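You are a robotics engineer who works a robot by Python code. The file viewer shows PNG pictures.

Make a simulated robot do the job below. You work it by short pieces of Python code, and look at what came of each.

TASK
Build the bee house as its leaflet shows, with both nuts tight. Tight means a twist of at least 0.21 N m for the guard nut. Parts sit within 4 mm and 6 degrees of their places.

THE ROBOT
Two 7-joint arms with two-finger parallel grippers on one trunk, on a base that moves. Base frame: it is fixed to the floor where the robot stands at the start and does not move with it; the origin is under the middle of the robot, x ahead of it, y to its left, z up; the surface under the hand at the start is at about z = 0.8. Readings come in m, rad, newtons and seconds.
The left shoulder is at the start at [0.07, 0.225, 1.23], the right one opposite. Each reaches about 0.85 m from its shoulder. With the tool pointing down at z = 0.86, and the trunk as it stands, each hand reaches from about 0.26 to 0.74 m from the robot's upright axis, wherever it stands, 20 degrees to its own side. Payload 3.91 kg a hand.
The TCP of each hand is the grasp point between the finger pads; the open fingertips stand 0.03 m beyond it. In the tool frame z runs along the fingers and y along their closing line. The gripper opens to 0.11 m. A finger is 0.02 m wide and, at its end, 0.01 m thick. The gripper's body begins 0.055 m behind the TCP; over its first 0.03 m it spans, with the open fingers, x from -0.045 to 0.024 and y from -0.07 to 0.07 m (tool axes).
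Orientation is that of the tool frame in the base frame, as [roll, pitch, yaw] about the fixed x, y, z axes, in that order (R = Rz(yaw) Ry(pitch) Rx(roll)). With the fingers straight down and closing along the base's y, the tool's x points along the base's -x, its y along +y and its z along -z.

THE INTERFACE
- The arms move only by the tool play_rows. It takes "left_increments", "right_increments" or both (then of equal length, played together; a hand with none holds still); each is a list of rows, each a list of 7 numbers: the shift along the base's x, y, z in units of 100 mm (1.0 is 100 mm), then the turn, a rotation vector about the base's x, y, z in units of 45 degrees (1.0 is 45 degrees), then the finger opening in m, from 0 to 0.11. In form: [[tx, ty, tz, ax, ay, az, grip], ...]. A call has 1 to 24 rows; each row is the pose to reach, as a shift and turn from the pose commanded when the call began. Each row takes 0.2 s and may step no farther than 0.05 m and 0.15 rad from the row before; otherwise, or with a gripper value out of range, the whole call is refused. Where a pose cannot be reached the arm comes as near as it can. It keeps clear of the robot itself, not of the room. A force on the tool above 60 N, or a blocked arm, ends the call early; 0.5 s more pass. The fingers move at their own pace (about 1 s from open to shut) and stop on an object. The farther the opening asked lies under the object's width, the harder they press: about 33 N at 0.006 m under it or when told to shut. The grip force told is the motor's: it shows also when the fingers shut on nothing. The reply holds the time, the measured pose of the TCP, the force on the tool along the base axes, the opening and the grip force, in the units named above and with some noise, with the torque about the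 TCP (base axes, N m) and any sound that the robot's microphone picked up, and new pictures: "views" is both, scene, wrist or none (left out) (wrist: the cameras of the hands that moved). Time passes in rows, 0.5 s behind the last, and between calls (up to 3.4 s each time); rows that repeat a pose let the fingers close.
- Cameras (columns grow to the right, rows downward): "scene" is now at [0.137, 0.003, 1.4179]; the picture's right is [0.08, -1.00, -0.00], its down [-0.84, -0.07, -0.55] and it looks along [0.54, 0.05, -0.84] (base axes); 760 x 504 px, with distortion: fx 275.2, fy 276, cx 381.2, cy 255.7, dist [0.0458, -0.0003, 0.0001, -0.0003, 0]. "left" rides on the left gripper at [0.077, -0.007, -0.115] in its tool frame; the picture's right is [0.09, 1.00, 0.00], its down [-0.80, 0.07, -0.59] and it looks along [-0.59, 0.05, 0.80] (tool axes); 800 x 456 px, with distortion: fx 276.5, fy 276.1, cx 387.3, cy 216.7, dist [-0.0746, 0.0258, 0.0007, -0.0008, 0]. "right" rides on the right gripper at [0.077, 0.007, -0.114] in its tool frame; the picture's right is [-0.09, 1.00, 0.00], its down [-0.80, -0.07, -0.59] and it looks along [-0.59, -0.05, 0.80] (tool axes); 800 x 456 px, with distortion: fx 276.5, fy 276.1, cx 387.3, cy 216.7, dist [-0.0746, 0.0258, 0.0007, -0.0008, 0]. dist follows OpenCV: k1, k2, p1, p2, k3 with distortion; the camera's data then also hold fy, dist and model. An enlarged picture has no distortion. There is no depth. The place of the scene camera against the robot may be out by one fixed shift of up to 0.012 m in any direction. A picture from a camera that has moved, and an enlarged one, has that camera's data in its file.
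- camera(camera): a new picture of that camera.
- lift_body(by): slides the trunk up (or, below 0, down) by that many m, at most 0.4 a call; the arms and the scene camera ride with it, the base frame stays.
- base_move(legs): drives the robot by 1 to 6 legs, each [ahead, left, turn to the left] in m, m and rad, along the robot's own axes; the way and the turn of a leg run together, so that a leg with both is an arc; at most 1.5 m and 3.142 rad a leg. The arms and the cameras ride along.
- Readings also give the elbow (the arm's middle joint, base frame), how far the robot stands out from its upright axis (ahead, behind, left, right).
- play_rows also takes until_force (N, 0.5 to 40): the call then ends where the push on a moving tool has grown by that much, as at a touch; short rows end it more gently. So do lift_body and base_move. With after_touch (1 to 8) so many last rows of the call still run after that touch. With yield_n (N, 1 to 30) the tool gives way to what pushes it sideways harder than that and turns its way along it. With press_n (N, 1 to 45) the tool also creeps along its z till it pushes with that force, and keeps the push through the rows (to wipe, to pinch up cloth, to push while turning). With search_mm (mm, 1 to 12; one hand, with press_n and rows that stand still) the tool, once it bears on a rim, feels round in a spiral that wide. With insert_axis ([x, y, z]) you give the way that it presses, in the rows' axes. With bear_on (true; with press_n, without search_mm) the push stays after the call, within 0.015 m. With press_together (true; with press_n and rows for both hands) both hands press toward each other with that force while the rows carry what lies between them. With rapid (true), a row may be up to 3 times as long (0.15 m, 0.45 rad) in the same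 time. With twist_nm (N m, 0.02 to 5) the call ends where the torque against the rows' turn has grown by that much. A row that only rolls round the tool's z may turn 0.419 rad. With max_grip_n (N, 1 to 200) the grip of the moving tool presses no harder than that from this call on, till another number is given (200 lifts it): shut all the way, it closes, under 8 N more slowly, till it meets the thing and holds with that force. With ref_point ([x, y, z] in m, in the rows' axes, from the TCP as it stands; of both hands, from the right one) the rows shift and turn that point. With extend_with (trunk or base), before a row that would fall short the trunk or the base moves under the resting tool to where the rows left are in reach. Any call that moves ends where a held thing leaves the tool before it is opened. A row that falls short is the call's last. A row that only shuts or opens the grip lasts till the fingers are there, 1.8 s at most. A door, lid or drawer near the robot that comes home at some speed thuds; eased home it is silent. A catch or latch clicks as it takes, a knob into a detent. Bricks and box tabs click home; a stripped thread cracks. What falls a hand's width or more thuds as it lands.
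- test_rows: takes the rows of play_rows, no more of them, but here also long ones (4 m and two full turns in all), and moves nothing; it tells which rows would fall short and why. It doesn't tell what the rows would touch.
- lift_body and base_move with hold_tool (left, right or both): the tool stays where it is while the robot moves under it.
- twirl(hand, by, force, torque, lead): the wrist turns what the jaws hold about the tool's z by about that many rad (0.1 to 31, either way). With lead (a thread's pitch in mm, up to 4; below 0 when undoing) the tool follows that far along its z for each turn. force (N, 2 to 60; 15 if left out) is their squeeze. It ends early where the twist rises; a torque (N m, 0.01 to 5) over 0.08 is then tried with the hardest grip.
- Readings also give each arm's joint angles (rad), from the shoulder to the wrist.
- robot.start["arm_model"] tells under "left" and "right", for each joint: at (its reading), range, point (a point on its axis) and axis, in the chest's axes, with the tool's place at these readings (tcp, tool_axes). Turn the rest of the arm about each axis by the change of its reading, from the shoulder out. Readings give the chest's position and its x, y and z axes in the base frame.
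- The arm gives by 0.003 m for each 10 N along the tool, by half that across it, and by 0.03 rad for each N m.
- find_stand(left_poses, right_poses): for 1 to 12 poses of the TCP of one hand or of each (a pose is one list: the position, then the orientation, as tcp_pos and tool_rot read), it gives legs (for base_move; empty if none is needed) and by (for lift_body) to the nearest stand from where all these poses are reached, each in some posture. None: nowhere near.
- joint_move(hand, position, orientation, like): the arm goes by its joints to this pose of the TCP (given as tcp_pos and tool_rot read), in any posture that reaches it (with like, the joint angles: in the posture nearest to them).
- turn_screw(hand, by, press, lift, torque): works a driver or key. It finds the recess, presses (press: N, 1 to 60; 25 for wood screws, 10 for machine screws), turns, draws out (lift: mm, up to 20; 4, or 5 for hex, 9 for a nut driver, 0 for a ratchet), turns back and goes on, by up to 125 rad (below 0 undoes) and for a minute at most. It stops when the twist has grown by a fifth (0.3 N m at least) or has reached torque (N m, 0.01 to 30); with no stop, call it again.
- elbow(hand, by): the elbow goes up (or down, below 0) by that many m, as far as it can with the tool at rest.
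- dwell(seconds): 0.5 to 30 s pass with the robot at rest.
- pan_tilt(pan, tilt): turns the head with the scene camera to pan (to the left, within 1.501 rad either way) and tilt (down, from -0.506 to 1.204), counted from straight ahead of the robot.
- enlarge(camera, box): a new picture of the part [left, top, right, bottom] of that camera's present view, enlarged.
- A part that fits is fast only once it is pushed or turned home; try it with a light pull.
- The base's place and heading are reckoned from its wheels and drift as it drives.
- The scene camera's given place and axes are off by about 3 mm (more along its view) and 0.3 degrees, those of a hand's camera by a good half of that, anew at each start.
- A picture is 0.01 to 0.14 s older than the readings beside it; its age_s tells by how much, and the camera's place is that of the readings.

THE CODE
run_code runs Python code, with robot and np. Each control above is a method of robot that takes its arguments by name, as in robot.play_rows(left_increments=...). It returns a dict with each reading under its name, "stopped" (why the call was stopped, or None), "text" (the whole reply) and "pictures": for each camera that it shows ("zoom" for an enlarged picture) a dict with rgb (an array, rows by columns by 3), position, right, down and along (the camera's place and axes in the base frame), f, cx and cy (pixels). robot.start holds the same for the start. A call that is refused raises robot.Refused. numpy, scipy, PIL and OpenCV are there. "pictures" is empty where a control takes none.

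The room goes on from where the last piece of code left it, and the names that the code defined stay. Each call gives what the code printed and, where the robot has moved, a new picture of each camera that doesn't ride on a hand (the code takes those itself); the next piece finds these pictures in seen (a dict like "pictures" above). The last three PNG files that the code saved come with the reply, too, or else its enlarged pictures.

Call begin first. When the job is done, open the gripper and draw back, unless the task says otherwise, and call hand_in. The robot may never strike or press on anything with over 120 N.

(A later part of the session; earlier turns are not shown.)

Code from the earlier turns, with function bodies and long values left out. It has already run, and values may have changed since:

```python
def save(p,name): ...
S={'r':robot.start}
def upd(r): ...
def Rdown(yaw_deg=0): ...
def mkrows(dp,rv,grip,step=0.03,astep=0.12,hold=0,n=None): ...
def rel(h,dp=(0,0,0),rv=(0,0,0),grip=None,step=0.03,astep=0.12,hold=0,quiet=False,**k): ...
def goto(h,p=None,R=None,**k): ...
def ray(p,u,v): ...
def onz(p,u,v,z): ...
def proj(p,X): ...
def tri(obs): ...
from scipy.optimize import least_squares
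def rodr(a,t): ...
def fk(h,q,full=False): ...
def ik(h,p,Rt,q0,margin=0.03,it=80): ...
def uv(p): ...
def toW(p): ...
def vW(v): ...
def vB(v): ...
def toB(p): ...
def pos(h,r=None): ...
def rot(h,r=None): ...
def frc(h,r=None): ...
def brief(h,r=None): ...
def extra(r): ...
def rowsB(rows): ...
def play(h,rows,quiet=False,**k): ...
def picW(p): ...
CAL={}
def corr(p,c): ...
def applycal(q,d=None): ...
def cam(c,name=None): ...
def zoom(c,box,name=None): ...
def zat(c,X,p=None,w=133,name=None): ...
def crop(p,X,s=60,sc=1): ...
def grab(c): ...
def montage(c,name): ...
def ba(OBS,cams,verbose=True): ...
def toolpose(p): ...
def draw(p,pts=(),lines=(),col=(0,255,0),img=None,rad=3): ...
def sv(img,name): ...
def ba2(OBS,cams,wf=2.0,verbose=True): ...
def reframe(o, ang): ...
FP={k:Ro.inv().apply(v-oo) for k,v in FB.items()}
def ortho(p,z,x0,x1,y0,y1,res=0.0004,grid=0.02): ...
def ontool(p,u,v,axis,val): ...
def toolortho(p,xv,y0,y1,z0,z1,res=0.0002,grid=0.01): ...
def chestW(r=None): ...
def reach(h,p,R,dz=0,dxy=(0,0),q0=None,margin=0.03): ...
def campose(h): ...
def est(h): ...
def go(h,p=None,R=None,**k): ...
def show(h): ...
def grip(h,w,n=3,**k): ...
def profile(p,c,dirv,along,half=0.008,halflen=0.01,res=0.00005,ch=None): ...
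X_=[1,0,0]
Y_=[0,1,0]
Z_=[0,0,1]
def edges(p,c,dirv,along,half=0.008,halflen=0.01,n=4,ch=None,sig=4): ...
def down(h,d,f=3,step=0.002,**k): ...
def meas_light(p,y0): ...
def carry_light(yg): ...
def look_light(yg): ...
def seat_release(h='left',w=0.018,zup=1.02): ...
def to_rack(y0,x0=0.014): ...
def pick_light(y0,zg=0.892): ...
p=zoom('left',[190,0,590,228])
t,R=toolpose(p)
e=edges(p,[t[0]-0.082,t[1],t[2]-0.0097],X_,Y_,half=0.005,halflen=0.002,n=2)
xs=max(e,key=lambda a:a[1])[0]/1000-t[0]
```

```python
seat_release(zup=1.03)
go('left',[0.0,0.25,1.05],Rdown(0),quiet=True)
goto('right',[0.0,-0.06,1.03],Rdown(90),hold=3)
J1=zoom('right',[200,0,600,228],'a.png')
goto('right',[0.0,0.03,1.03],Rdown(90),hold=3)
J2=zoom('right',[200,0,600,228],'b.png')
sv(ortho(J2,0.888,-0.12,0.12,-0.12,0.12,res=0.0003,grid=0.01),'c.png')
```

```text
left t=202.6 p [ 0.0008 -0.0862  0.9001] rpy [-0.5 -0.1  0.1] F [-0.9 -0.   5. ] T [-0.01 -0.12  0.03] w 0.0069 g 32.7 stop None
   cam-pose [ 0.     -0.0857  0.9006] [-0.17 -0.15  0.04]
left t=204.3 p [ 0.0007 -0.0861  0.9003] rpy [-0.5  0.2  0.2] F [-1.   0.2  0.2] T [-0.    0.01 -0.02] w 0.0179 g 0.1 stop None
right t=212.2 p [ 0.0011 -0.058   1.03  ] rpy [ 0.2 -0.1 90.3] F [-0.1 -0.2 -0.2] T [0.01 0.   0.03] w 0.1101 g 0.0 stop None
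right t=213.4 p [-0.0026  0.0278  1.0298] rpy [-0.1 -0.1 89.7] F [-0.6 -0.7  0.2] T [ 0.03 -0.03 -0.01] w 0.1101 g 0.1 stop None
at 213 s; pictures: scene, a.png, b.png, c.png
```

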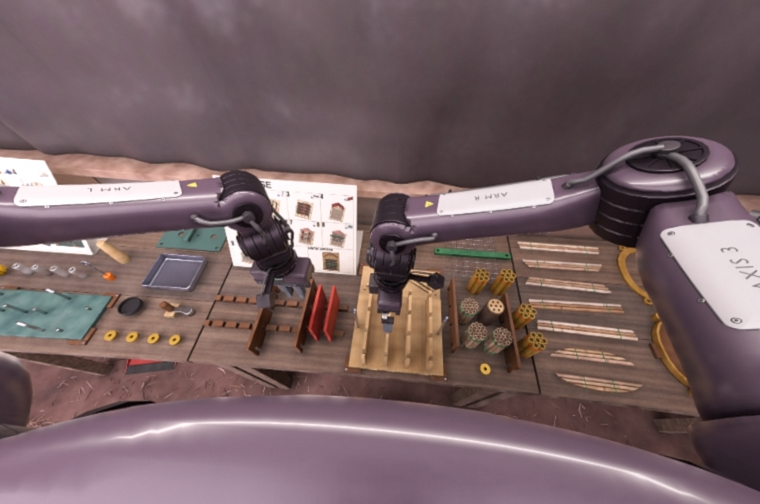

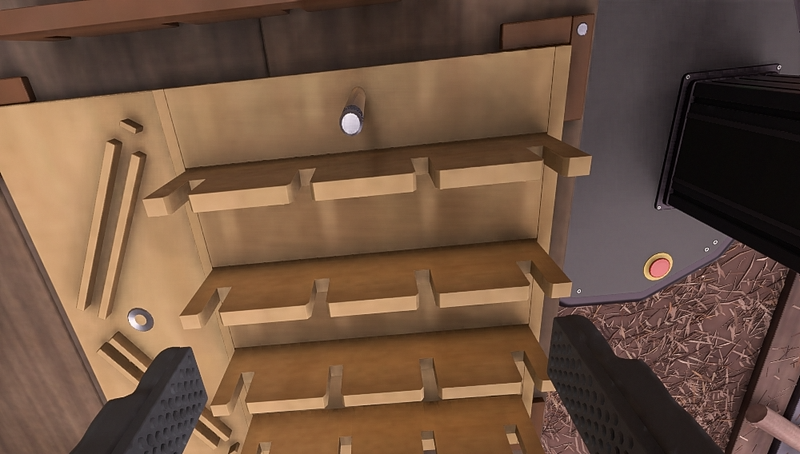

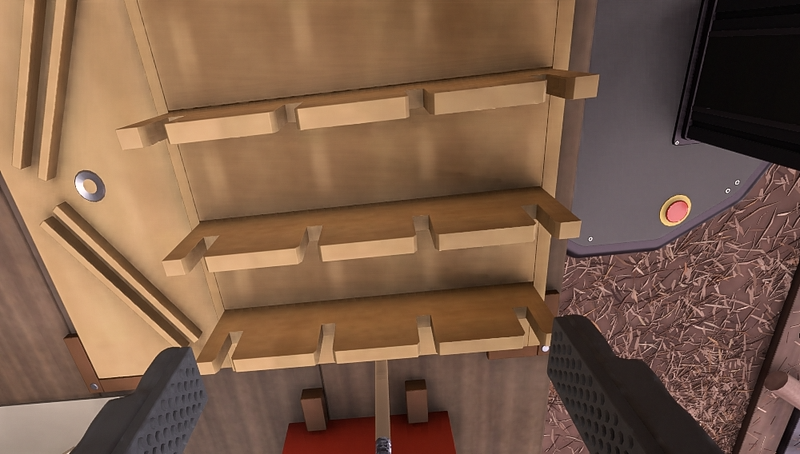

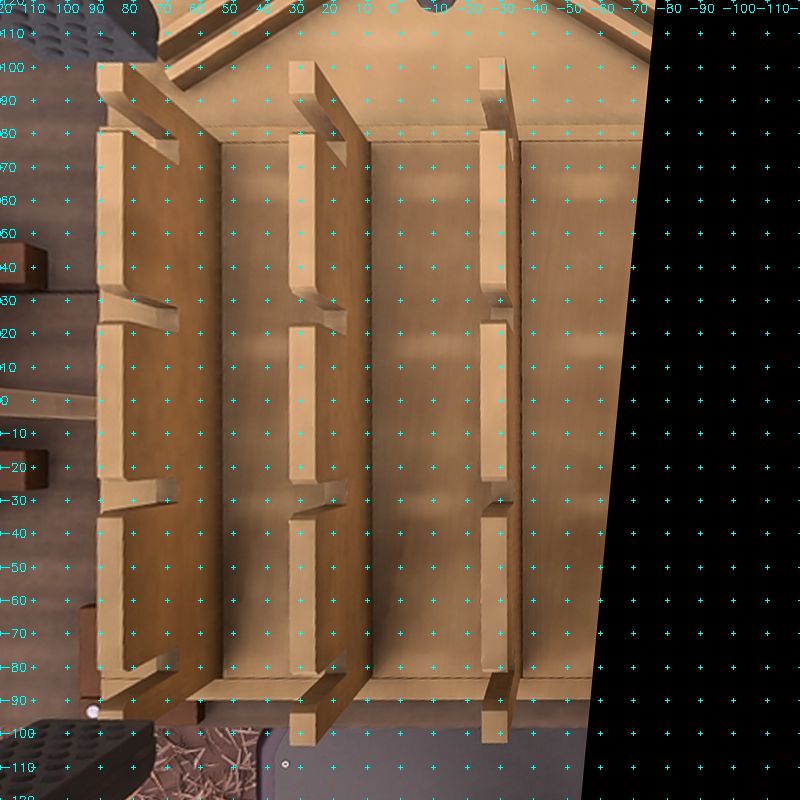

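```python
goto('right',[-0.02,-0.28,1.05],Rdown(35),quiet=True)
go('left',[-0.04,0.33,0.98],Rdown(0),grip=0.026,hold=2); show('left')
K1=zoom('left',[190,0,590,228],'a.png')
go('left',[0.06,0.33,0.98],Rdown(0),grip=0.06,hold=2); show('left')
K2=zoom('left',[190,0,590,228],'b.png')
go('left',[0.01,0.40,0.98],Rdown(-90),grip=0.11,hold=2); show('left')
K3=zoom('left',[170,0,610,250],'c.png')
```

```text
left t=218.2 p [-0.0386  0.3311  0.9791] rpy [-0.   0.3  0.1] F [ 0.3 -0.1 -0.8] T [-0.02 -0.05 -0.02] w 0.0261 g 0.0 stop None
   cam-pose [-0.0398  0.332   0.98  ] [0.17 0.26 0.1 ]
left t=219.8 p [0.0582 0.3299 0.9809] rpy [-0.7 -0.2 -0. ] F [-0.8  0.5 -0.6] T [-0.04 -0.01 -0.03] w 0.06 g 0.1 stop None
   cam-pose [0.0577 0.3303 0.9814] [-0.32 -0.28  0.08]
left t=223.4 p [0.0105 0.3996 0.9798] rpy [ -0.3   0.  -90.1] F [ 0.6  0.1 -0.7] T [ 0.01 -0.01  0.01] w 0.1099 g 0.0 stop None
   cam-pose [0.0106 0.3995 0.9795] [ -0.12  -0.08 -90.16]
at 223 s; pictures: scene, a.png, b.png, c.png
```

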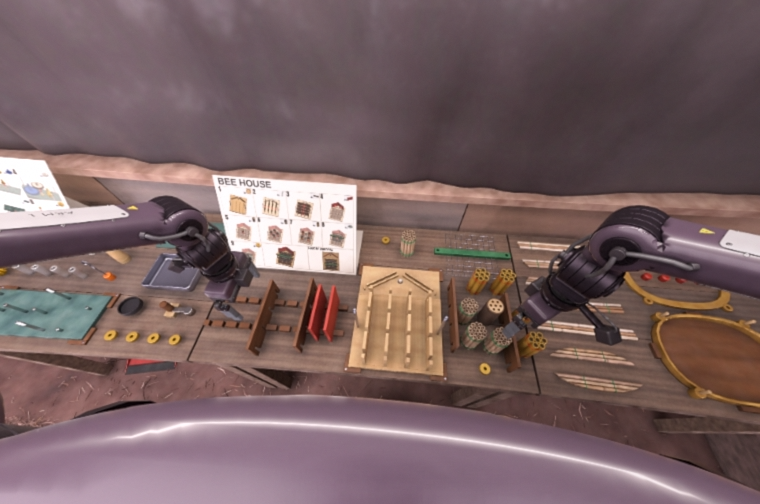

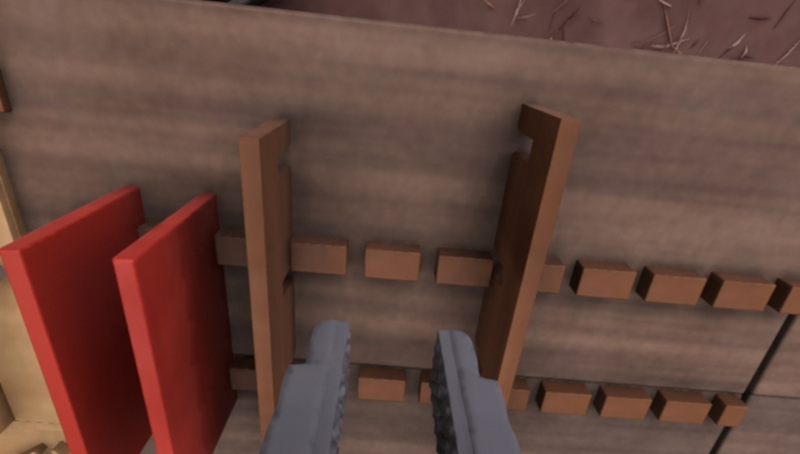

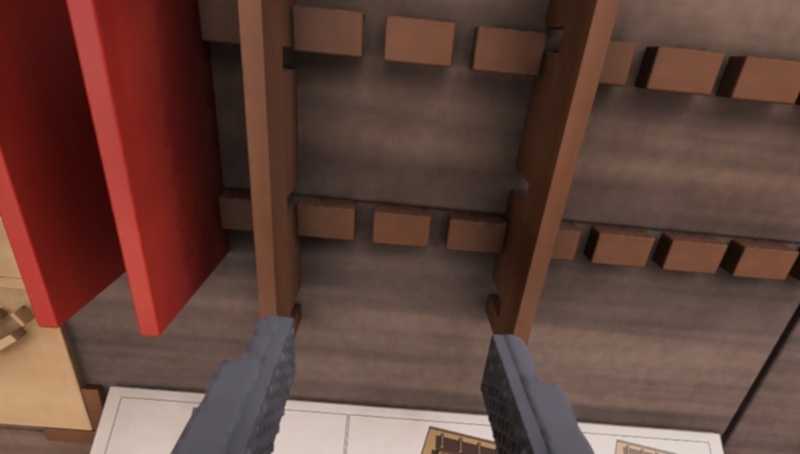

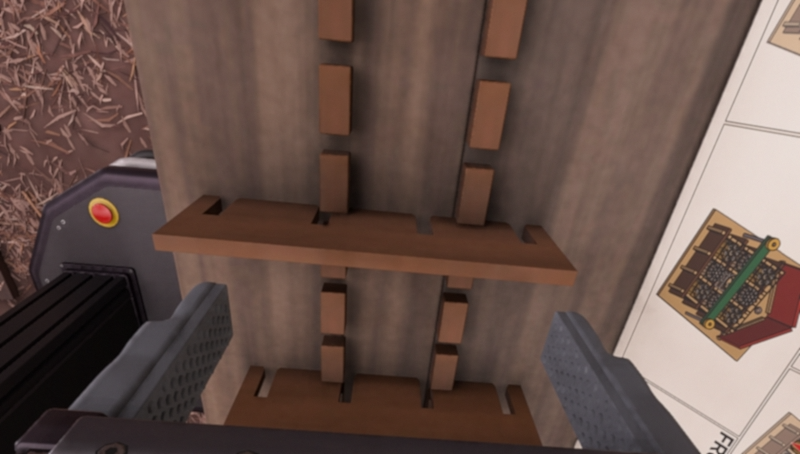

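```python
print(tri([(K1,580,122),(K3,153,235)]),tri([(K1,559,120),(K3,157,249)]))
zd=0.8735
for p,q in [(K3,(153,235)),(K3,(157,249)),(K3,(576,271)),(K3,(572,284)),(K1,(559,120)),(K1,(580,122)),(K1,(240,138)),(K1,(261,138))]: print(onz(p,*q,zd))
go('left',[0.0155,0.2728,0.98],Rdown(0),grip=0.026,quiet=True)
go('left',[0.0155,0.2728,0.93],Rdown(0),hold=2); show('left')
K4=zoom('left',[190,0,590,228],'a.png')
for x in (-0.05,0.02): print(edges(K4,[x,0.2728,zd],Y_,X_,n=3))
```

```text
(array([-0.1022,  0.3965,  0.8745]), [0.36, 0.36]) (array([-0.1022,  0.3892,  0.873 ]), [0.1, 0.1])
[-0.1024  0.396   0.8735]
[-0.1019  0.3893  0.8735]
[0.1008 0.3959 0.8735]
[0.1009 0.3892 0.8735]
[-0.1023  0.3891  0.8735]
[-0.1024  0.3971  0.8735]
[-0.0859  0.2706  0.8735]
[-0.0866  0.2785  0.8735]
left t=228.3 p [0.0168 0.2744 0.9294] rpy [-0.1  0.1  0.1] F [0.3 0.1 0.5] T [-0.01 -0.    0.  ] w 0.0259 g 0.0 stop None
   cam-pose [0.0154 0.2741 0.93  ] [0.2  0.1  0.01]
[(265.4, -1), (269.55, 72), (277.3, -40)]
[(268.1, -7), (269.45, 35), (272.55, -2)]
at 228 s; pictures: scene, a.png
```

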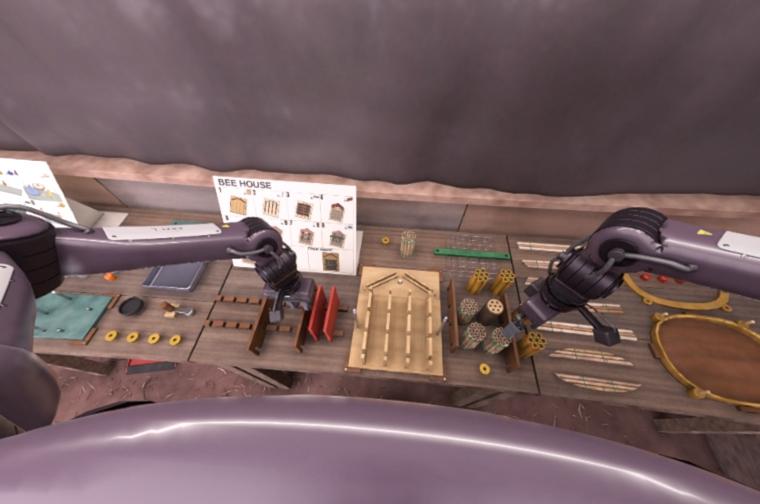

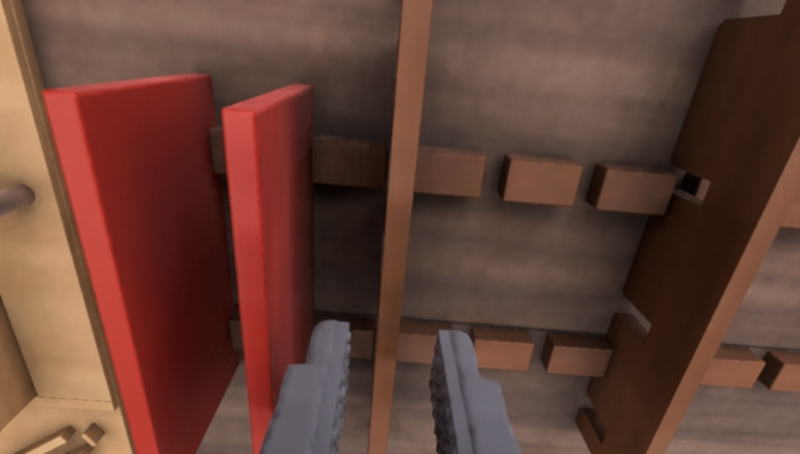

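```python
go('left',[0.0156,0.2735,0.882],Rdown(0),step=0.015,hold=1); show('left')
grip('left',0.0); show('left')
rel('left',[0,0,0.03],step=0.008)
go('left',[0.0156,0.2735,1.06])
go('left',[0.0,0.20,1.06],Rdown(-90))
goto('right',[-0.05,-0.20,1.03],Rdown(25),quiet=True)
go('left',[0.086,0.0,1.06],Rdown(-90),hold=1)
go('left',[0.086,0.0,0.982],Rdown(-90),step=0.02,hold=2); show('left')
L1=zoom('left',[190,0,590,228],'a.png')
p=cam('right','b.png')
```

```text
left t=229.4 p [0.0175 0.2735 0.8819] rpy [-0.5  0.2  0.1] F [-0.1 -0.3 -0.6] T [0.02 0.   0.03] w 0.0259 g 0.1 stop None
   cam-pose [0.0146 0.2734 0.8822] [-0.22  0.19  0.  ]
left t=231.2 p [0.0141 0.2729 0.8838] rpy [-0.3 -0.2  0.2] F [-0.9  1.6 -0.9] T [0.09 0.01 0.  ] w 0.0069 g 33.3 stop None
   cam-pose [0.0141 0.2714 0.8819] [-0.05  0.01 -0.01]
left t=232.5 p [0.0157 0.2721 0.913 ] rpy [-0.5 -0.1  0.1] F [ 0.8 -0.6 -0.3] T [-0.03  0.07 -0.03] w 0.0069 g 32.8 stop None
left t=234.4 p [0.0158 0.2727 1.0589] rpy [-0.5 -0.1  0. ] F [-0.2 -0.5 -0.4] T [-0.05 -0.01  0.03] w 0.0069 g 32.6 stop None
left t=237.8 p [0.0015 0.1991 1.0626] rpy [ -0.2   0.1 -89.8] F [ 1.6 -0.3 -0.4] T [0.01 0.04 0.01] w 0.0069 g 33.2 stop None
left t=242.4 p [0.0872 0.0004 1.0596] rpy [ -0.3   0.2 -89.8] F [-0.   0.9 -0.2] T [-0.04  0.02  0.01] w 0.0069 g 33.0 stop None
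left t=243.7 p [ 0.0869 -0.0016  0.9816] rpy [ -0.2   0.2 -89.8] F [ 0.4  0.  -1.1] T [ 0.02 -0.    0.01] w 0.0069 g 33.3 stop None
   cam-pose [ 0.0853 -0.0017  0.9825] [ -0.07   0.04 -89.88]
at 244 s; pictures: scene, a.png, b.png
```

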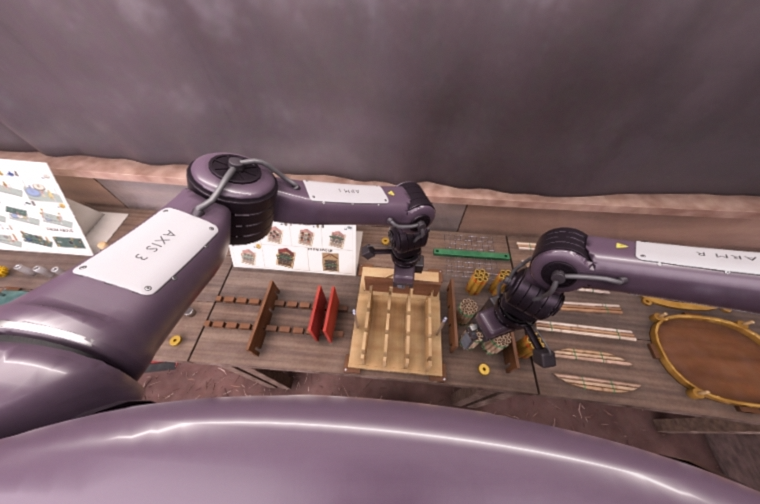

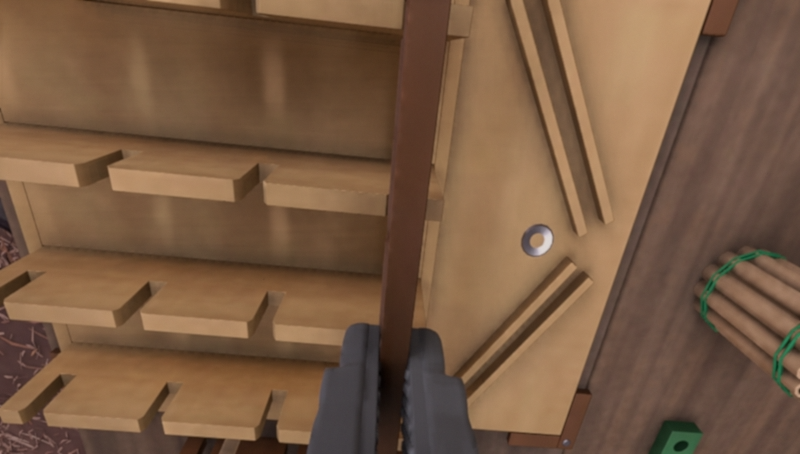

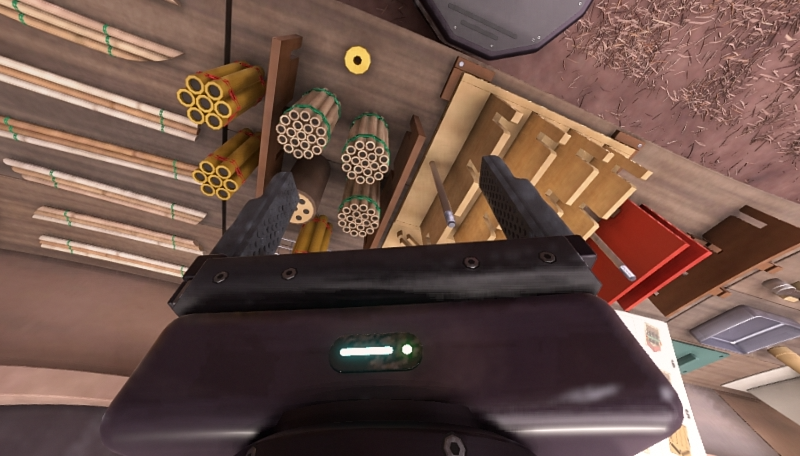

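```python
ZL=0.8885
def slots_check(p,xs,ys):
    for y in ys:
        for x in xs: print('slot',x,y,edges(p,[x,y,ZL],X_,Y_,half=0.009,halflen=0.002,n=4))
slots_check(L1,[0.0287],[0.086,0.0287,-0.0287,-0.086])
for y in (0.086,0.0287,-0.0287): print('strip',y,edges(L1,[0.058,y,ZL],Y_,X_,half=0.007,halflen=0.008,n=3))
t,R=toolpose(L1)
for y in (0.07,0.03): print('held',edges(L1,[t[0],y,t[2]-0.0085],X_,Y_,half=0.007,halflen=0.008,n=3))
p=cam('scene'); zat('scene',[0.086,0,0.90],p,w=126,name='a.png');
sv(ortho(L1,ZL,-0.04,0.12,-0.11,0.11,res=0.00025,grid=0.01),'b.png')
```

```text
slot 0.0287 0.086 [(23.5, -57), (33.25, 19), (34.55, 73), (35.5, 14)]
slot 0.0287 0.0287 [(22.55, -58), (24.35, -5), (25.6, -6), (33.7, 53)]
slot 0.0287 -0.0287 [(23.4, -58), (25.65, -6), (27.1, 8), (34.65, 39)]
slot 0.0287 -0.086 [(22.8, -48), (25.4, -14), (33.85, 64), (36.1, -2)]
strip 0.086 [(79.65, -15), (80.35, 15), (81.55, 84)]
strip 0.0287 [(24.15, 54), (32.0, -17), (35.35, 2)]
strip -0.0287 [(-32.8, 39), (-24.95, -24), (-23.5, 2)]
held [(80.37, 20), (89.22, 54), (90.12, 30)]
held [(81.52, -23), (89.17, 63), (90.22, 20)]
at 244 s; pictures: a.png, b.png
```

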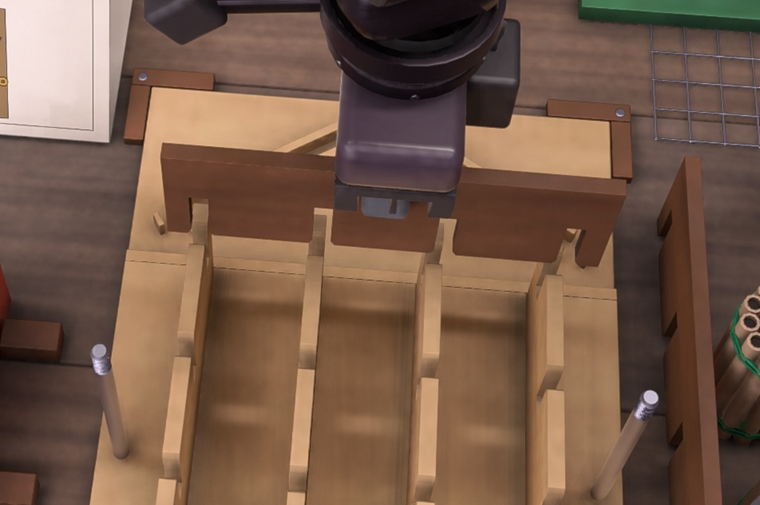

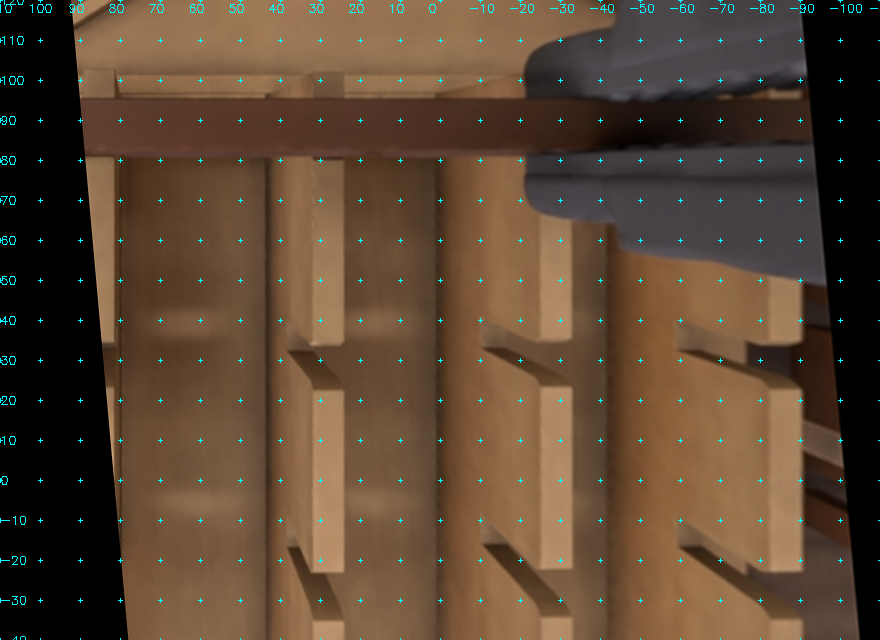

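```python
FP['BL']=np.array([0.2213,0.1358,0.807])
p=cam('scene'); SZ=zat('scene',[0.086,0,0.90],p,w=126)
SZ2=zat('scene',[-0.07,0,0.82],p,w=126)
def blob(p,u,v,r=9):
    g=p['rgb'].astype(float); u0,v0=int(round(u)),int(round(v)); s=g[v0-r:v0+r+1,u0-r:u0+r+1]
    w=s[...,2]-0.6*s[...,0]; w=np.clip(w-(w.min()+w.max())/2,0,None); yy,xx=np.mgrid[-r:r+1,-r:r+1]
    return u0+(w*xx).sum()/w.sum(), v0+(w*yy).sum()/w.sum()
obs=[(SZ,FP['BL'],(143,77)),(SZ,FP['BR'],(620,113)),(SZ,FP['SL'],(99,351)),(SZ,FP['SR'],(650,398))]
def fitcam(obs,d0=None,sp=0.008,sr=0.005):
    d0=np.zeros(6) if d0 is None else d0
    def res(d):
        o=[]
        for p,X,uv_ in obs: o+=list((proj(applycal(p,d),X)[0]-uv_)/0.7)
        return np.r_[o,(d[:3]-d0[:3])/sp,(d[3:]-d0[3:])/sr]
    s=least_squares(res,d0,x_scale=0.001); print(s.x,(s.fun[:-6]*0.7).round(1)); return s.x
d=fitcam(obs)
q=applycal(SZ2,d)
for k in ('FL','FR'):
    u,v=proj(q,FP[k])[0]; b=blob(SZ2,u,v,12); print(k,u,v,b); obs.append((SZ2,FP[k],np.array(b)))
CAL['scene']=fitcam(obs)
SZ=applycal(SZ)
def onplane(p,u,v,ax,val):
    o,d=ray(p,u,v); return o+d*(val-o[ax])/d[ax]
for q in [(162,154),(626,192),(167,231),(601,267)]: print(onplane(SZ,*q,0,0.082))
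for y in (0.102,-0.102): print(edges(SZ,[0.082,y,0.95],Y_,Z_,half=0.008,halflen=0.01,n=2))
for y in (0.086,0.0287,-0.0287,-0.086): print(edges(SZ,[0.058,y,ZL],Y_,X_,half=0.008,halflen=0.008,n=3))
```

```text
[ 0.0006  0.0051  0.0023 -0.0022  0.0019  0.0007] [ 0.2 -0.3 -0.1  0.3 -0.1  0.3  0.  -0.3]
FL 74.16602057880715 328.44982063700724 (np.float64(74.93533971728226), np.float64(326.4450980392157))
FR 667.4263900408682 385.5370808642809 (np.float64(668.1420170339327), np.float64(382.4184804650534))
[ 0.0008  0.0039  0.0009 -0.0036  0.0016  0.0016] [ 0.6 -0.6 -0.4 -0.4  0.6  0.1 -0.4 -1.1  0.5  0.7 -0.9  1.2]
[0.082  0.0991 0.976 ]
[ 0.082  -0.1049  0.9745]
[0.082  0.1008 0.8981]
[ 0.082  -0.107   0.8971]
[(100.4, 116), (101.5, -5)]
[(-107.35, -1), (-105.6, -8)]
[(78.35, 16), (82.95, 82), (90.65, -22)]
[(24.2, -19), (25.15, 92), (32.95, -51)]
[(-32.3, 62), (-24.45, -35), (-21.9, -23)]
[(-89.95, 26), (-82.35, -31), (-78.4, -7)]
at 244 s; pictures: 441_zoom.png, 442_zoom.png
```

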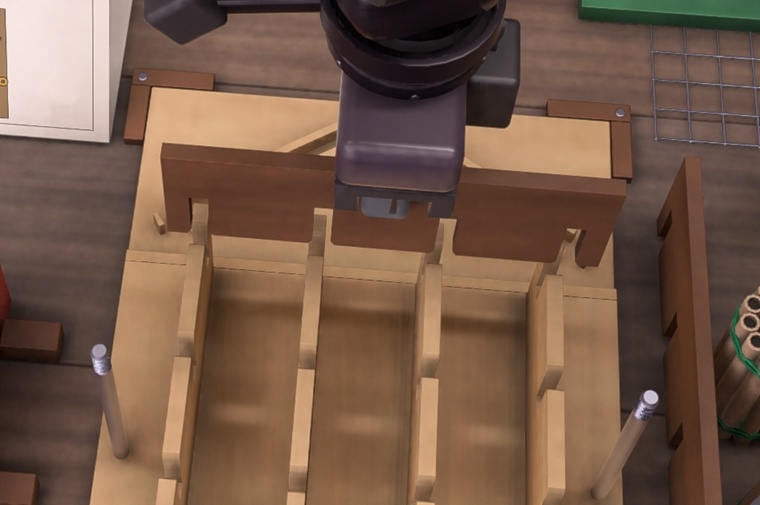

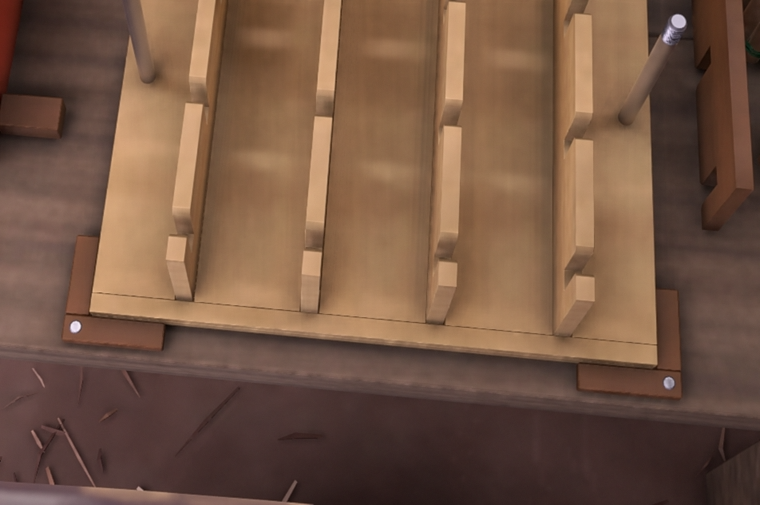

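```python
rel('left',[0.0003,0.0031,-0.004],hold=2); show('left')
down('left',0.036,f=4,step=0.004)
p=cam('scene'); zat('scene',[0.086,0,0.88],p,w=126,name='a.png');
L2=zoom('left',[190,0,590,228],'b.png')
slots_check(L2,[0.0287],[0.0287,-0.0287,-0.086])
```

```text
left t=244.3 p [0.087  0.0022 0.9767] rpy [ -0.3   0.2 -89.8] F [-0.8  0.6 -0.1] T [ 0.01 -0.01 -0.01] w 0.0069 g 32.7 stop None
   cam-pose [0.086  0.0024 0.9779] [ -0.08   0.12 -89.92]
left t=246.5 p [0.0886 0.0025 0.9422] rpy [ -0.3   0.2 -89.8] F [ 1.   0.1 -1.2] T [-0.02  0.    0.  ] w 0.0069 g 32.8 stop None
   cam-pose [0.0873 0.0023 0.9424] [  0.03   0.1  -89.94]
slot 0.0287 0.0287 [(23.75, -70), (30.4, 7), (35.05, 68), (36.4, -7)]
slot 0.0287 -0.0287 [(24.7, -67), (26.3, -5), (27.95, 2), (36.25, 50)]
slot 0.0287 -0.086 [(21.5, 3), (26.5, -3), (30.4, -53), (32.75, 50)]
at 247 s; pictures: scene, a.png, b.png
```

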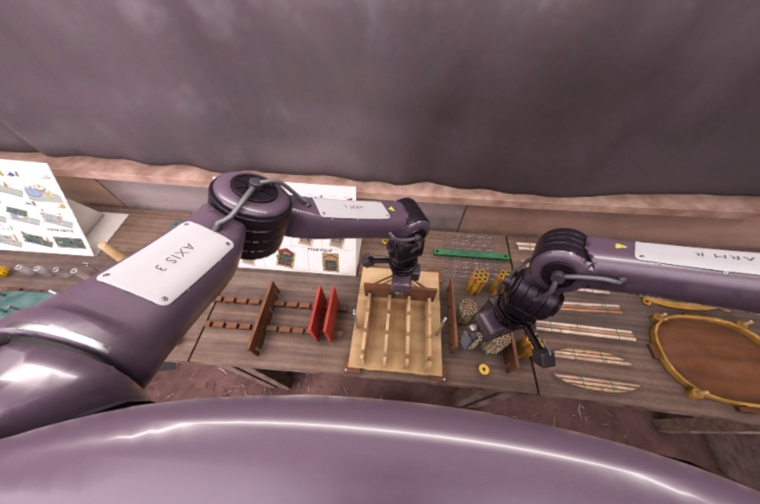

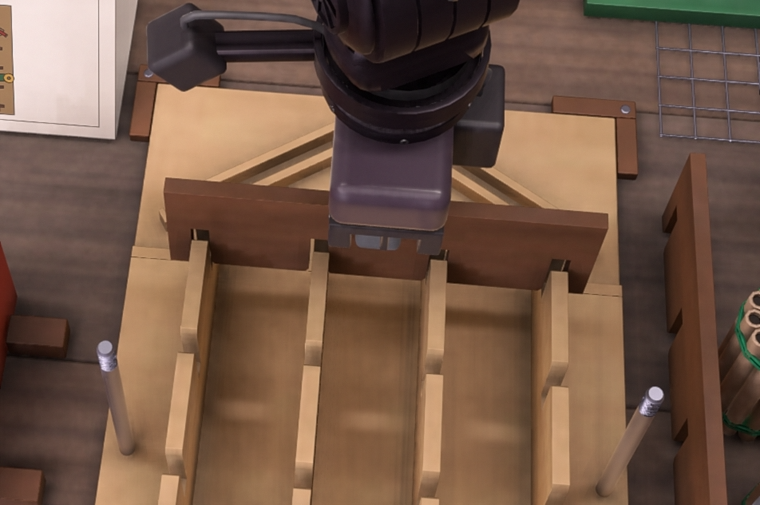

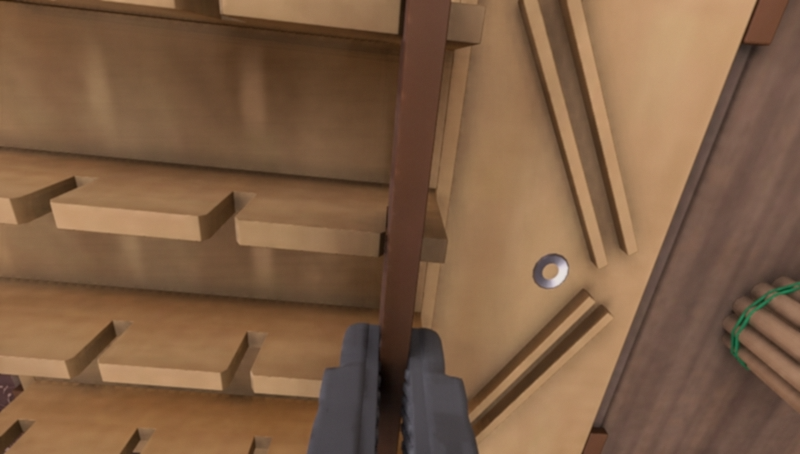

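```python
down('left',0.05,f=6,step=0.003)
p=cam('scene'); zat('scene',[0.086,0,0.88],p,w=126,name='a.png');
L2=zoom('left',[190,0,590,228],'b.png')
```

```text
left t=250.7 p [0.0893 0.0028 0.8963] rpy [ -0.3  -0.1 -89.8] F [-0.3  0.4  0.2] T [-0.1   0.02  0.  ] w 0.0069 g 33.5 stop stopped in row 17 (left hand): the force on the tool changed by as much as was asked; the commanded pose now lies on the row's line, as far along as the tool got
  >> stopped in row 17 (left hand): the force on the tool changed by as much as was asked; the commanded pose now lies on the row's line, as far along as the tool got
   cam-pose [0.0865 0.0029 0.8967] [ -0.05  -0.04 -89.97]
at 251 s; pictures: scene, a.png, b.png
```

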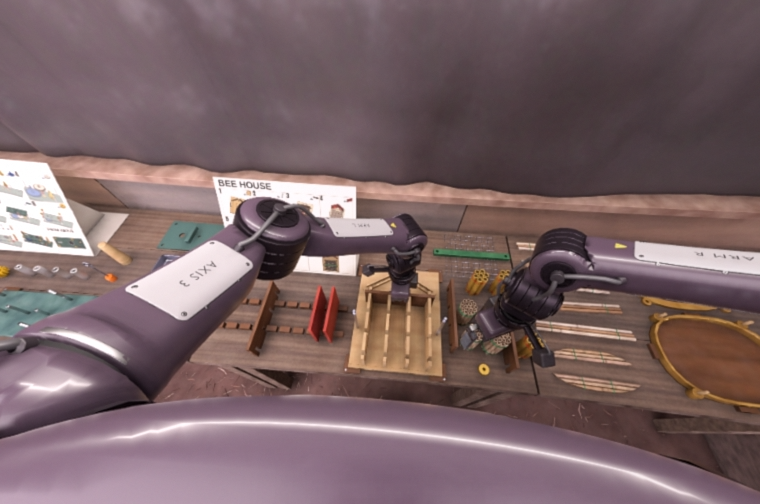

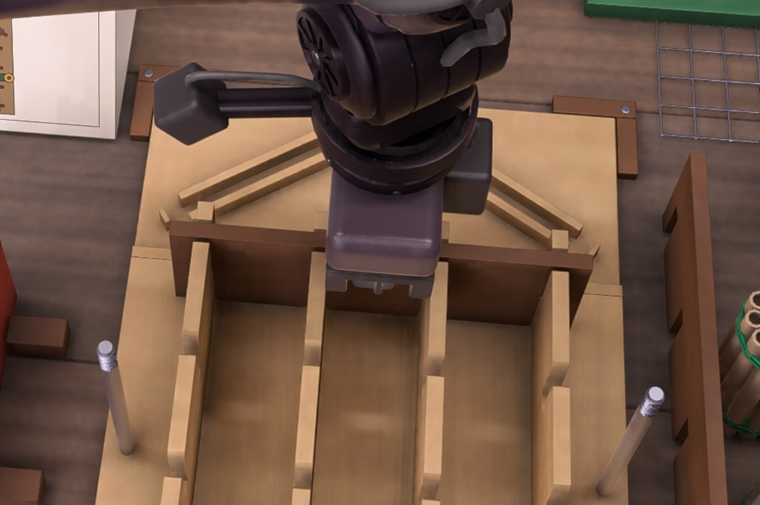

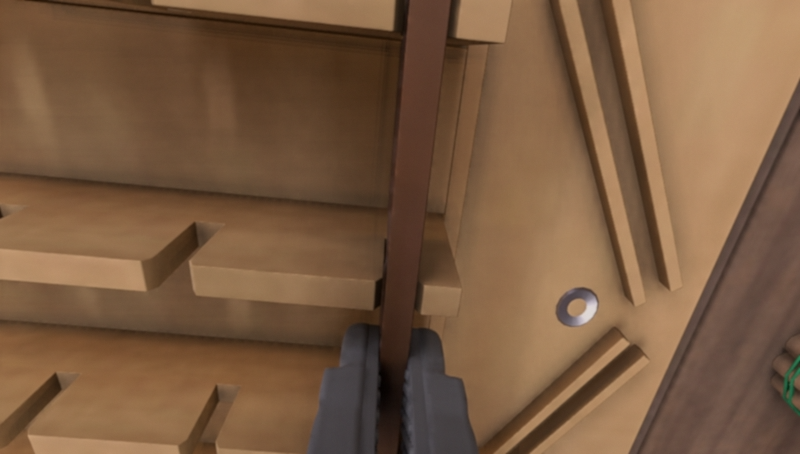

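```python
seat_release(zup=1.03)
go('left',[0.02,0.20,1.03],Rdown(-45),quiet=True)
go('left',[-0.0006,0.3928,1.02],Rdown(0),grip=0.026,quiet=True)
go('left',[-0.0006,0.3928,0.93],Rdown(0),hold=2); show('left')
K4=zoom('left',[190,0,590,228]); t,R=toolpose(K4)
e=edges(K4,[-0.06,0.3928,zd],Y_,X_,n=3); print(e, edges(K4,[0.0,0.3928,zd],Y_,X_,n=3))
yc=(max(e,key=lambda a:a[1])[0]+3.9)/1000; print(yc); assert abs(yc-0.3928)<0.003
go('left',[-0.0006,yc,0.882],Rdown(0),step=0.015,hold=1); show('left')
grip('left',0.0); show('left')
rel('left',[0,0,0.03],step=0.008)
go('left',[0.0,0.3928,1.06],quiet=True)
go('left',[0.0,0.22,1.06],Rdown(-90),quiet=True)
go('left',[0.0287,0.001,1.06],Rdown(-90),hold=1,quiet=True)
go('left',[0.0287,0.001,0.982],Rdown(-90),step=0.02,hold=2); show('left')
L1=zoom('left',[190,0,590,228],'b.png')
slots_check(L1,[-0.0287],[0.086,0.0287,-0.0287,-0.086])
def scene_dark(xs,name='a.png'):
    p=cam('scene'); SZ=zat('scene',[xs,0,0.90],p,w=126,name=name)
    for y in (0.102,-0.102): print('dark end',edges(SZ,[xs-0.004,y,0.955],Y_,Z_,half=0.008,halflen=0.01,n=2,ch=[0.3,0.3,0.3]),edges(SZ,[xs-0.004,y,0.955],Y_,Z_,half=0.008,halflen=0.01,n=2,ch=[1,0,-1]))
    xl=xs-0.029 if xs>-0.06 else xs+0.029
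    for y in (0.086,0.0287,-0.0287,-0.086): print('light',edges(SZ,[xl,y,ZL],Y_,X_,half=0.008,halflen=0.008,n=3))
    return SZ
SZ=scene_dark(0.0287)
```

```text
left t=251.9 p [0.089  0.0029 0.8962] rpy [ -0.3  -0.1 -89.8] F [-0.9  1.   4.5] T [-0.08  0.01  0.  ] w 0.0069 g 32.3 stop None
   cam-pose [0.0861 0.0031 0.8966] [ -0.04  -0.05 -89.91]
left t=253.6 p [0.089  0.003  0.8962] rpy [ -0.4   0.  -89.8] F [-0.3 -0.1 -0.9] T [-0.    0.04  0.01] w 0.0178 g 0.1 stop None
left t=262.0 p [-0.001   0.3918  0.93  ] rpy [-0.2 -0.1 -0.2] F [ 0.2 -0.   0.9] T [ 0.03 -0.01  0.  ] w 0.0259 g 0.1 stop None
   cam-pose [-0.0029  0.3921  0.9296] [ 0.11 -0.11 -0.15]
[(388.25, -7), (389.3, 57), (397.05, -32)] [(387.9, 2), (389.1, 18), (392.2, -2)]
0.3932
left t=263.1 p [0.0005 0.3937 0.8814] rpy [-0.3  0.1 -0.2] F [0.1 0.3 0.1] T [0.01 0.02 0.01] w 0.0259 g 0.0 stop None
   cam-pose [0.0012 0.3933 0.8825] [ 0.18 -0.07 -0.07]
left t=264.2 p [0.0005 0.3939 0.8814] rpy [-0.3  0.1 -0.2] F [-0.2 -0.   0. ] T [0.03 0.03 0.  ] w 0.0071 g 33.2 stop None
   cam-pose [0.0012 0.3936 0.8826] [ 0.16 -0.01 -0.07]
left t=265.4 p [0.0004 0.3939 0.9113] rpy [-0.3  0.1 -0.2] F [-0.3  0.1 -0.7] T [0.05 0.05 0.  ] w 0.0071 g 32.8 stop None
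left t=274.4 p [ 0.0309 -0.      0.9816] rpy [ -0.3   0.  -90.2] F [ 0.8  0.  -0.9] T [ 0.03 -0.    0.02] w 0.0071 g 33.4 stop None
   cam-pose [ 0.0295 -0.0003  0.9826] [ -0.04  -0.19 -90.23]
slot -0.0287 0.086 [(-35.6, -71), (-32.9, -7), (-24.45, 87), (-22.9, -5)]
slot -0.0287 0.0287 [(-35.7, -63), (-28.15, 4), (-24.45, 62), (-22.85, -4)]
slot -0.0287 -0.0287 [(-35.55, -53), (-33.85, -5), (-31.8, 6), (-24.15, 33)]
slot -0.0287 -0.086 [(-35.5, -46), (-33.7, -8), (-32.6, -7), (-24.2, 57)]
dark end [(103.3, 87), (109.7, -4)] [(103.35, 19), (109.65, -5)]
dark end [(-102.45, 15), (-101.35, -50)] [(-103.55, 12), (-101.2, -5)]
light [(78.55, 23), (83.5, 78), (91.25, -26)]
light [(24.55, -46), (25.45, 115), (33.45, -63)]
light [(-32.35, 67), (-24.6, -24), (-21.2, -21)]
light [(-90.1, 36), (-82.35, -28), (-79.1, -8)]
at 274 s; pictures: scene, b.png, a.png
```

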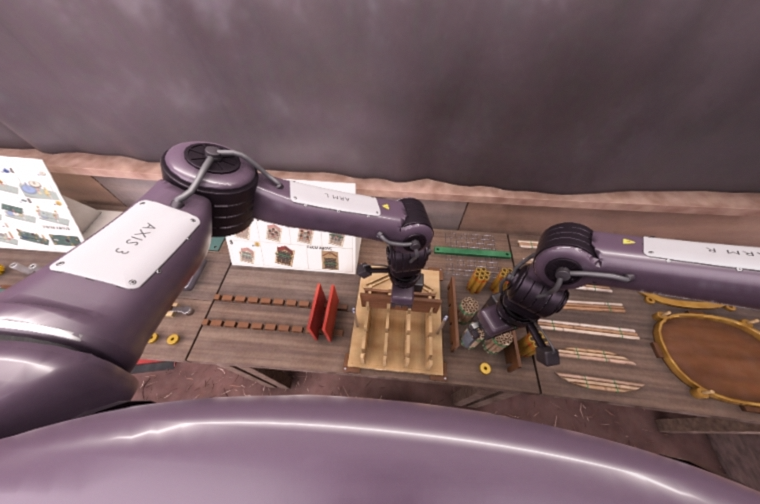

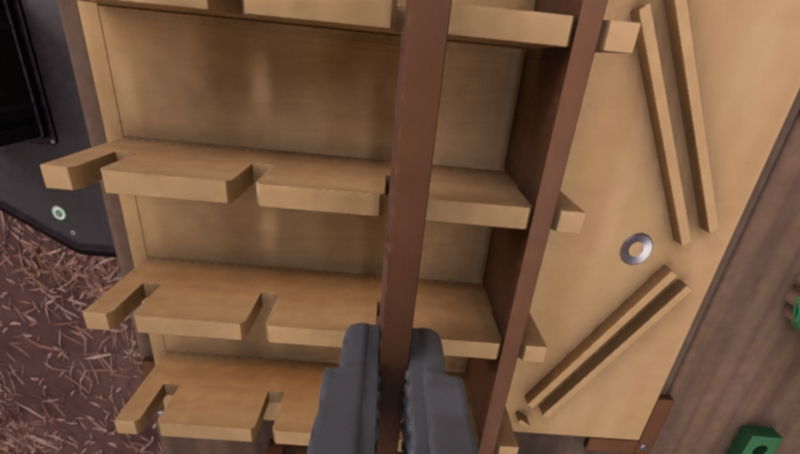

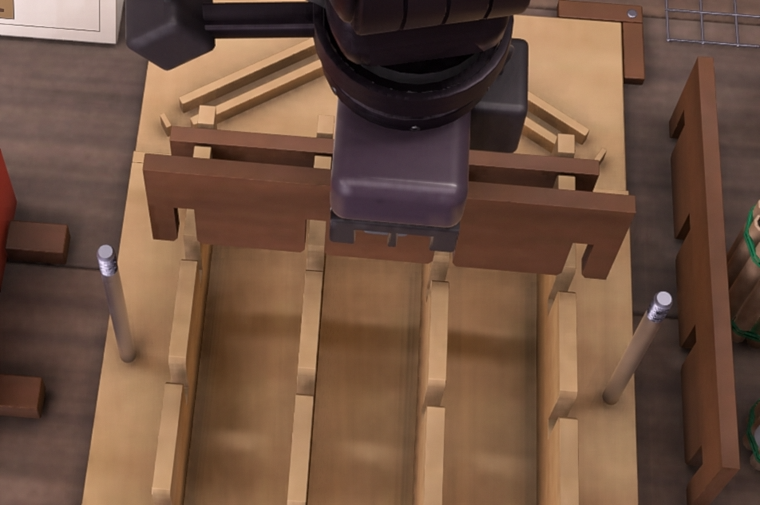

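```python
rel('left',[-0.0022,-0.0004,-0.004],[0,0,np.radians(0.25)],hold=2); show('left')
r=down('left',0.034,f=4,step=0.004)
L2=zoom('left',[190,0,590,228],'b.png')
slots_check(L2,[-0.0287],[0.0287,-0.0287])
if not r['stopped']:
    down('left',0.052,f=6,step=0.003)
p=cam('scene'); zat('scene',[0.03,0,0.88],p,w=126,name='a.png');
```

```text
left t=275.1 p [ 0.0296 -0.0005  0.9783] rpy [ -0.3   0.  -90.2] F [ 0.7 -0.4 -0.3] T [0.01 0.   0.  ] w 0.0071 g 32.5 stop None
   cam-pose [ 0.0268 -0.0012  0.9783] [ -0.06  -0.16 -90.22]
left t=277.4 p [0.0292 0.0002 0.9429] rpy [ -0.3   0.  -90.2] F [-0.2 -0.7 -0.1] T [0.   0.03 0.  ] w 0.0071 g 33.1 stop None
   cam-pose [0.0268 0.0006 0.9433] [ -0.05  -0.12 -90.3 ]
slot -0.0287 0.0287 [(-36.0, -59), (-32.2, 5), (-30.0, 3), (-24.6, 44)]
slot -0.0287 -0.0287 [(-35.95, -53), (-24.25, 51), (-22.9, -2), (-21.95, -2)]
left t=281.6 p [ 0.0292 -0.0002  0.8954] rpy [ -0.3   0.2 -90. ] F [0.5 0.4 0.2] T [-0.02 -0.05  0.06] w 0.0071 g 32.9 stop stopped in row 18 (left hand): the force on the tool changed by as much as was asked; the commanded pose now lies on the row's line, as far along as the tool got
  >> stopped in row 18 (left hand): the force on the tool changed by as much as was asked; the commanded pose now lies on the row's line, as far along as the tool got
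   cam-pose [ 0.0287 -0.0001  0.8964] [  0.04   0.11 -90.04]
at 282 s; pictures: scene, b.png, a.png
```

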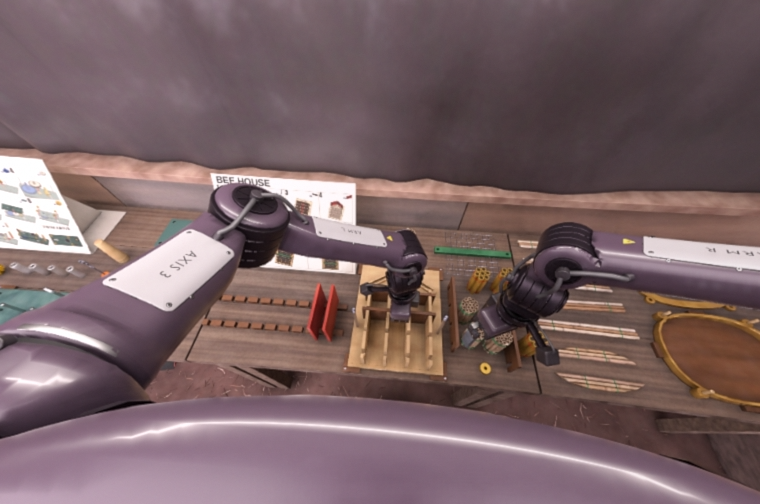

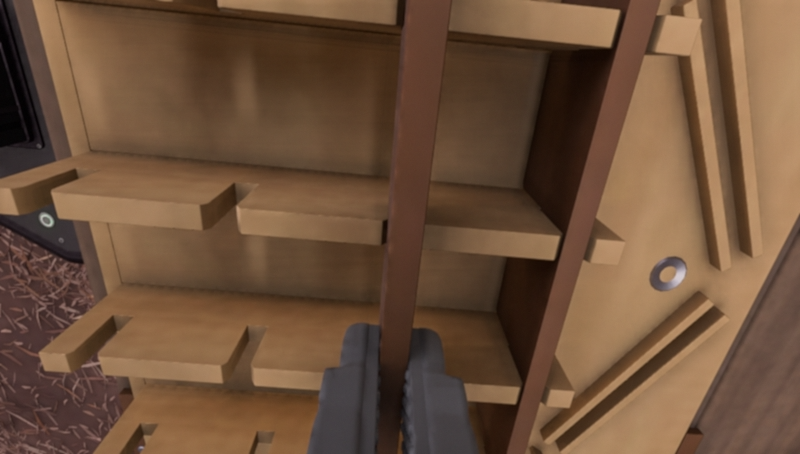

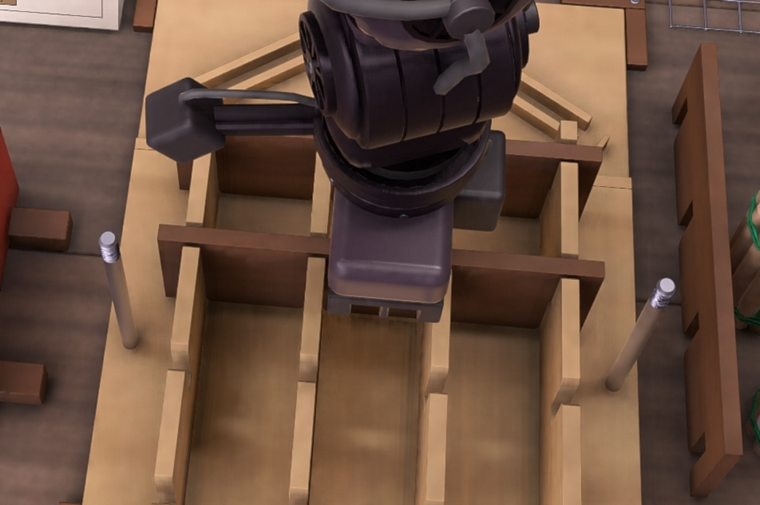

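```python
seat_release(zup=1.04)
go('left',[0.0,0.33,1.08],Rdown(-30),quiet=True)
go('right',[-0.03,-0.19,1.04],Rdown(15),grip=0.11,hold=2); show('right')
M1=zoom('right',[170,0,610,250],'a.png')
go('right',[-0.03,-0.31,1.04],Rdown(0),hold=2); show('right')
M2=zoom('right',[170,0,610,250],'b.png')
go('right',[0.04,-0.30,1.04],Rdown(90),hold=2); show('right')
M3=zoom('right',[170,0,610,250],'c.png')
```

```text
left t=282.8 p [ 0.0293 -0.0005  0.8952] rpy [ -0.1   0.2 -90. ] F [-0.7  0.7  8.9] T [ 0.07 -0.02  0.09] w 0.0071 g 33.3 stop None
   cam-pose [ 0.0288 -0.0003  0.8962] [  0.08   0.07 -90.04]
left t=284.5 p [ 0.0286 -0.0009  0.8949] rpy [ -0.3   0.2 -90. ] F [-0.6  0.6 -1. ] T [ 0.03  0.04 -0.02] w 0.0178 g 0.1 stop None
right t=292.0 p [-0.0315 -0.1925  1.0386] rpy [ 0.  -0.1 15. ] F [-0.3 -1.2  0. ] T [-0.01 -0.   -0.01] w 0.1101 g 0.1 stop None
   cam-pose [-0.0289 -0.1913  1.0401] [ 0.02 -0.08 15.19]
right t=293.5 p [-0.0292 -0.3111  1.0388] rpy [-0.2  0.2 -0.2] F [ 0.1 -0.6  0. ] T [0.04 0.02 0.03] w 0.1101 g 0.0 stop None
   cam-pose [-0.0297 -0.3097  1.04  ] [-0.17  0.28 -0.06]
right t=296.8 p [ 0.0393 -0.3003  1.0412] rpy [ 0.3 -0.5 89.7] F [0.7 0.7 0.1] T [0.03 0.02 0.01] w 0.1101 g 0.0 stop None
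   cam-pose [ 0.038  -0.2986  1.0425] [ 0.34 -0.46 89.74]
at 297 s; pictures: scene, a.png, b.png, c.png
```

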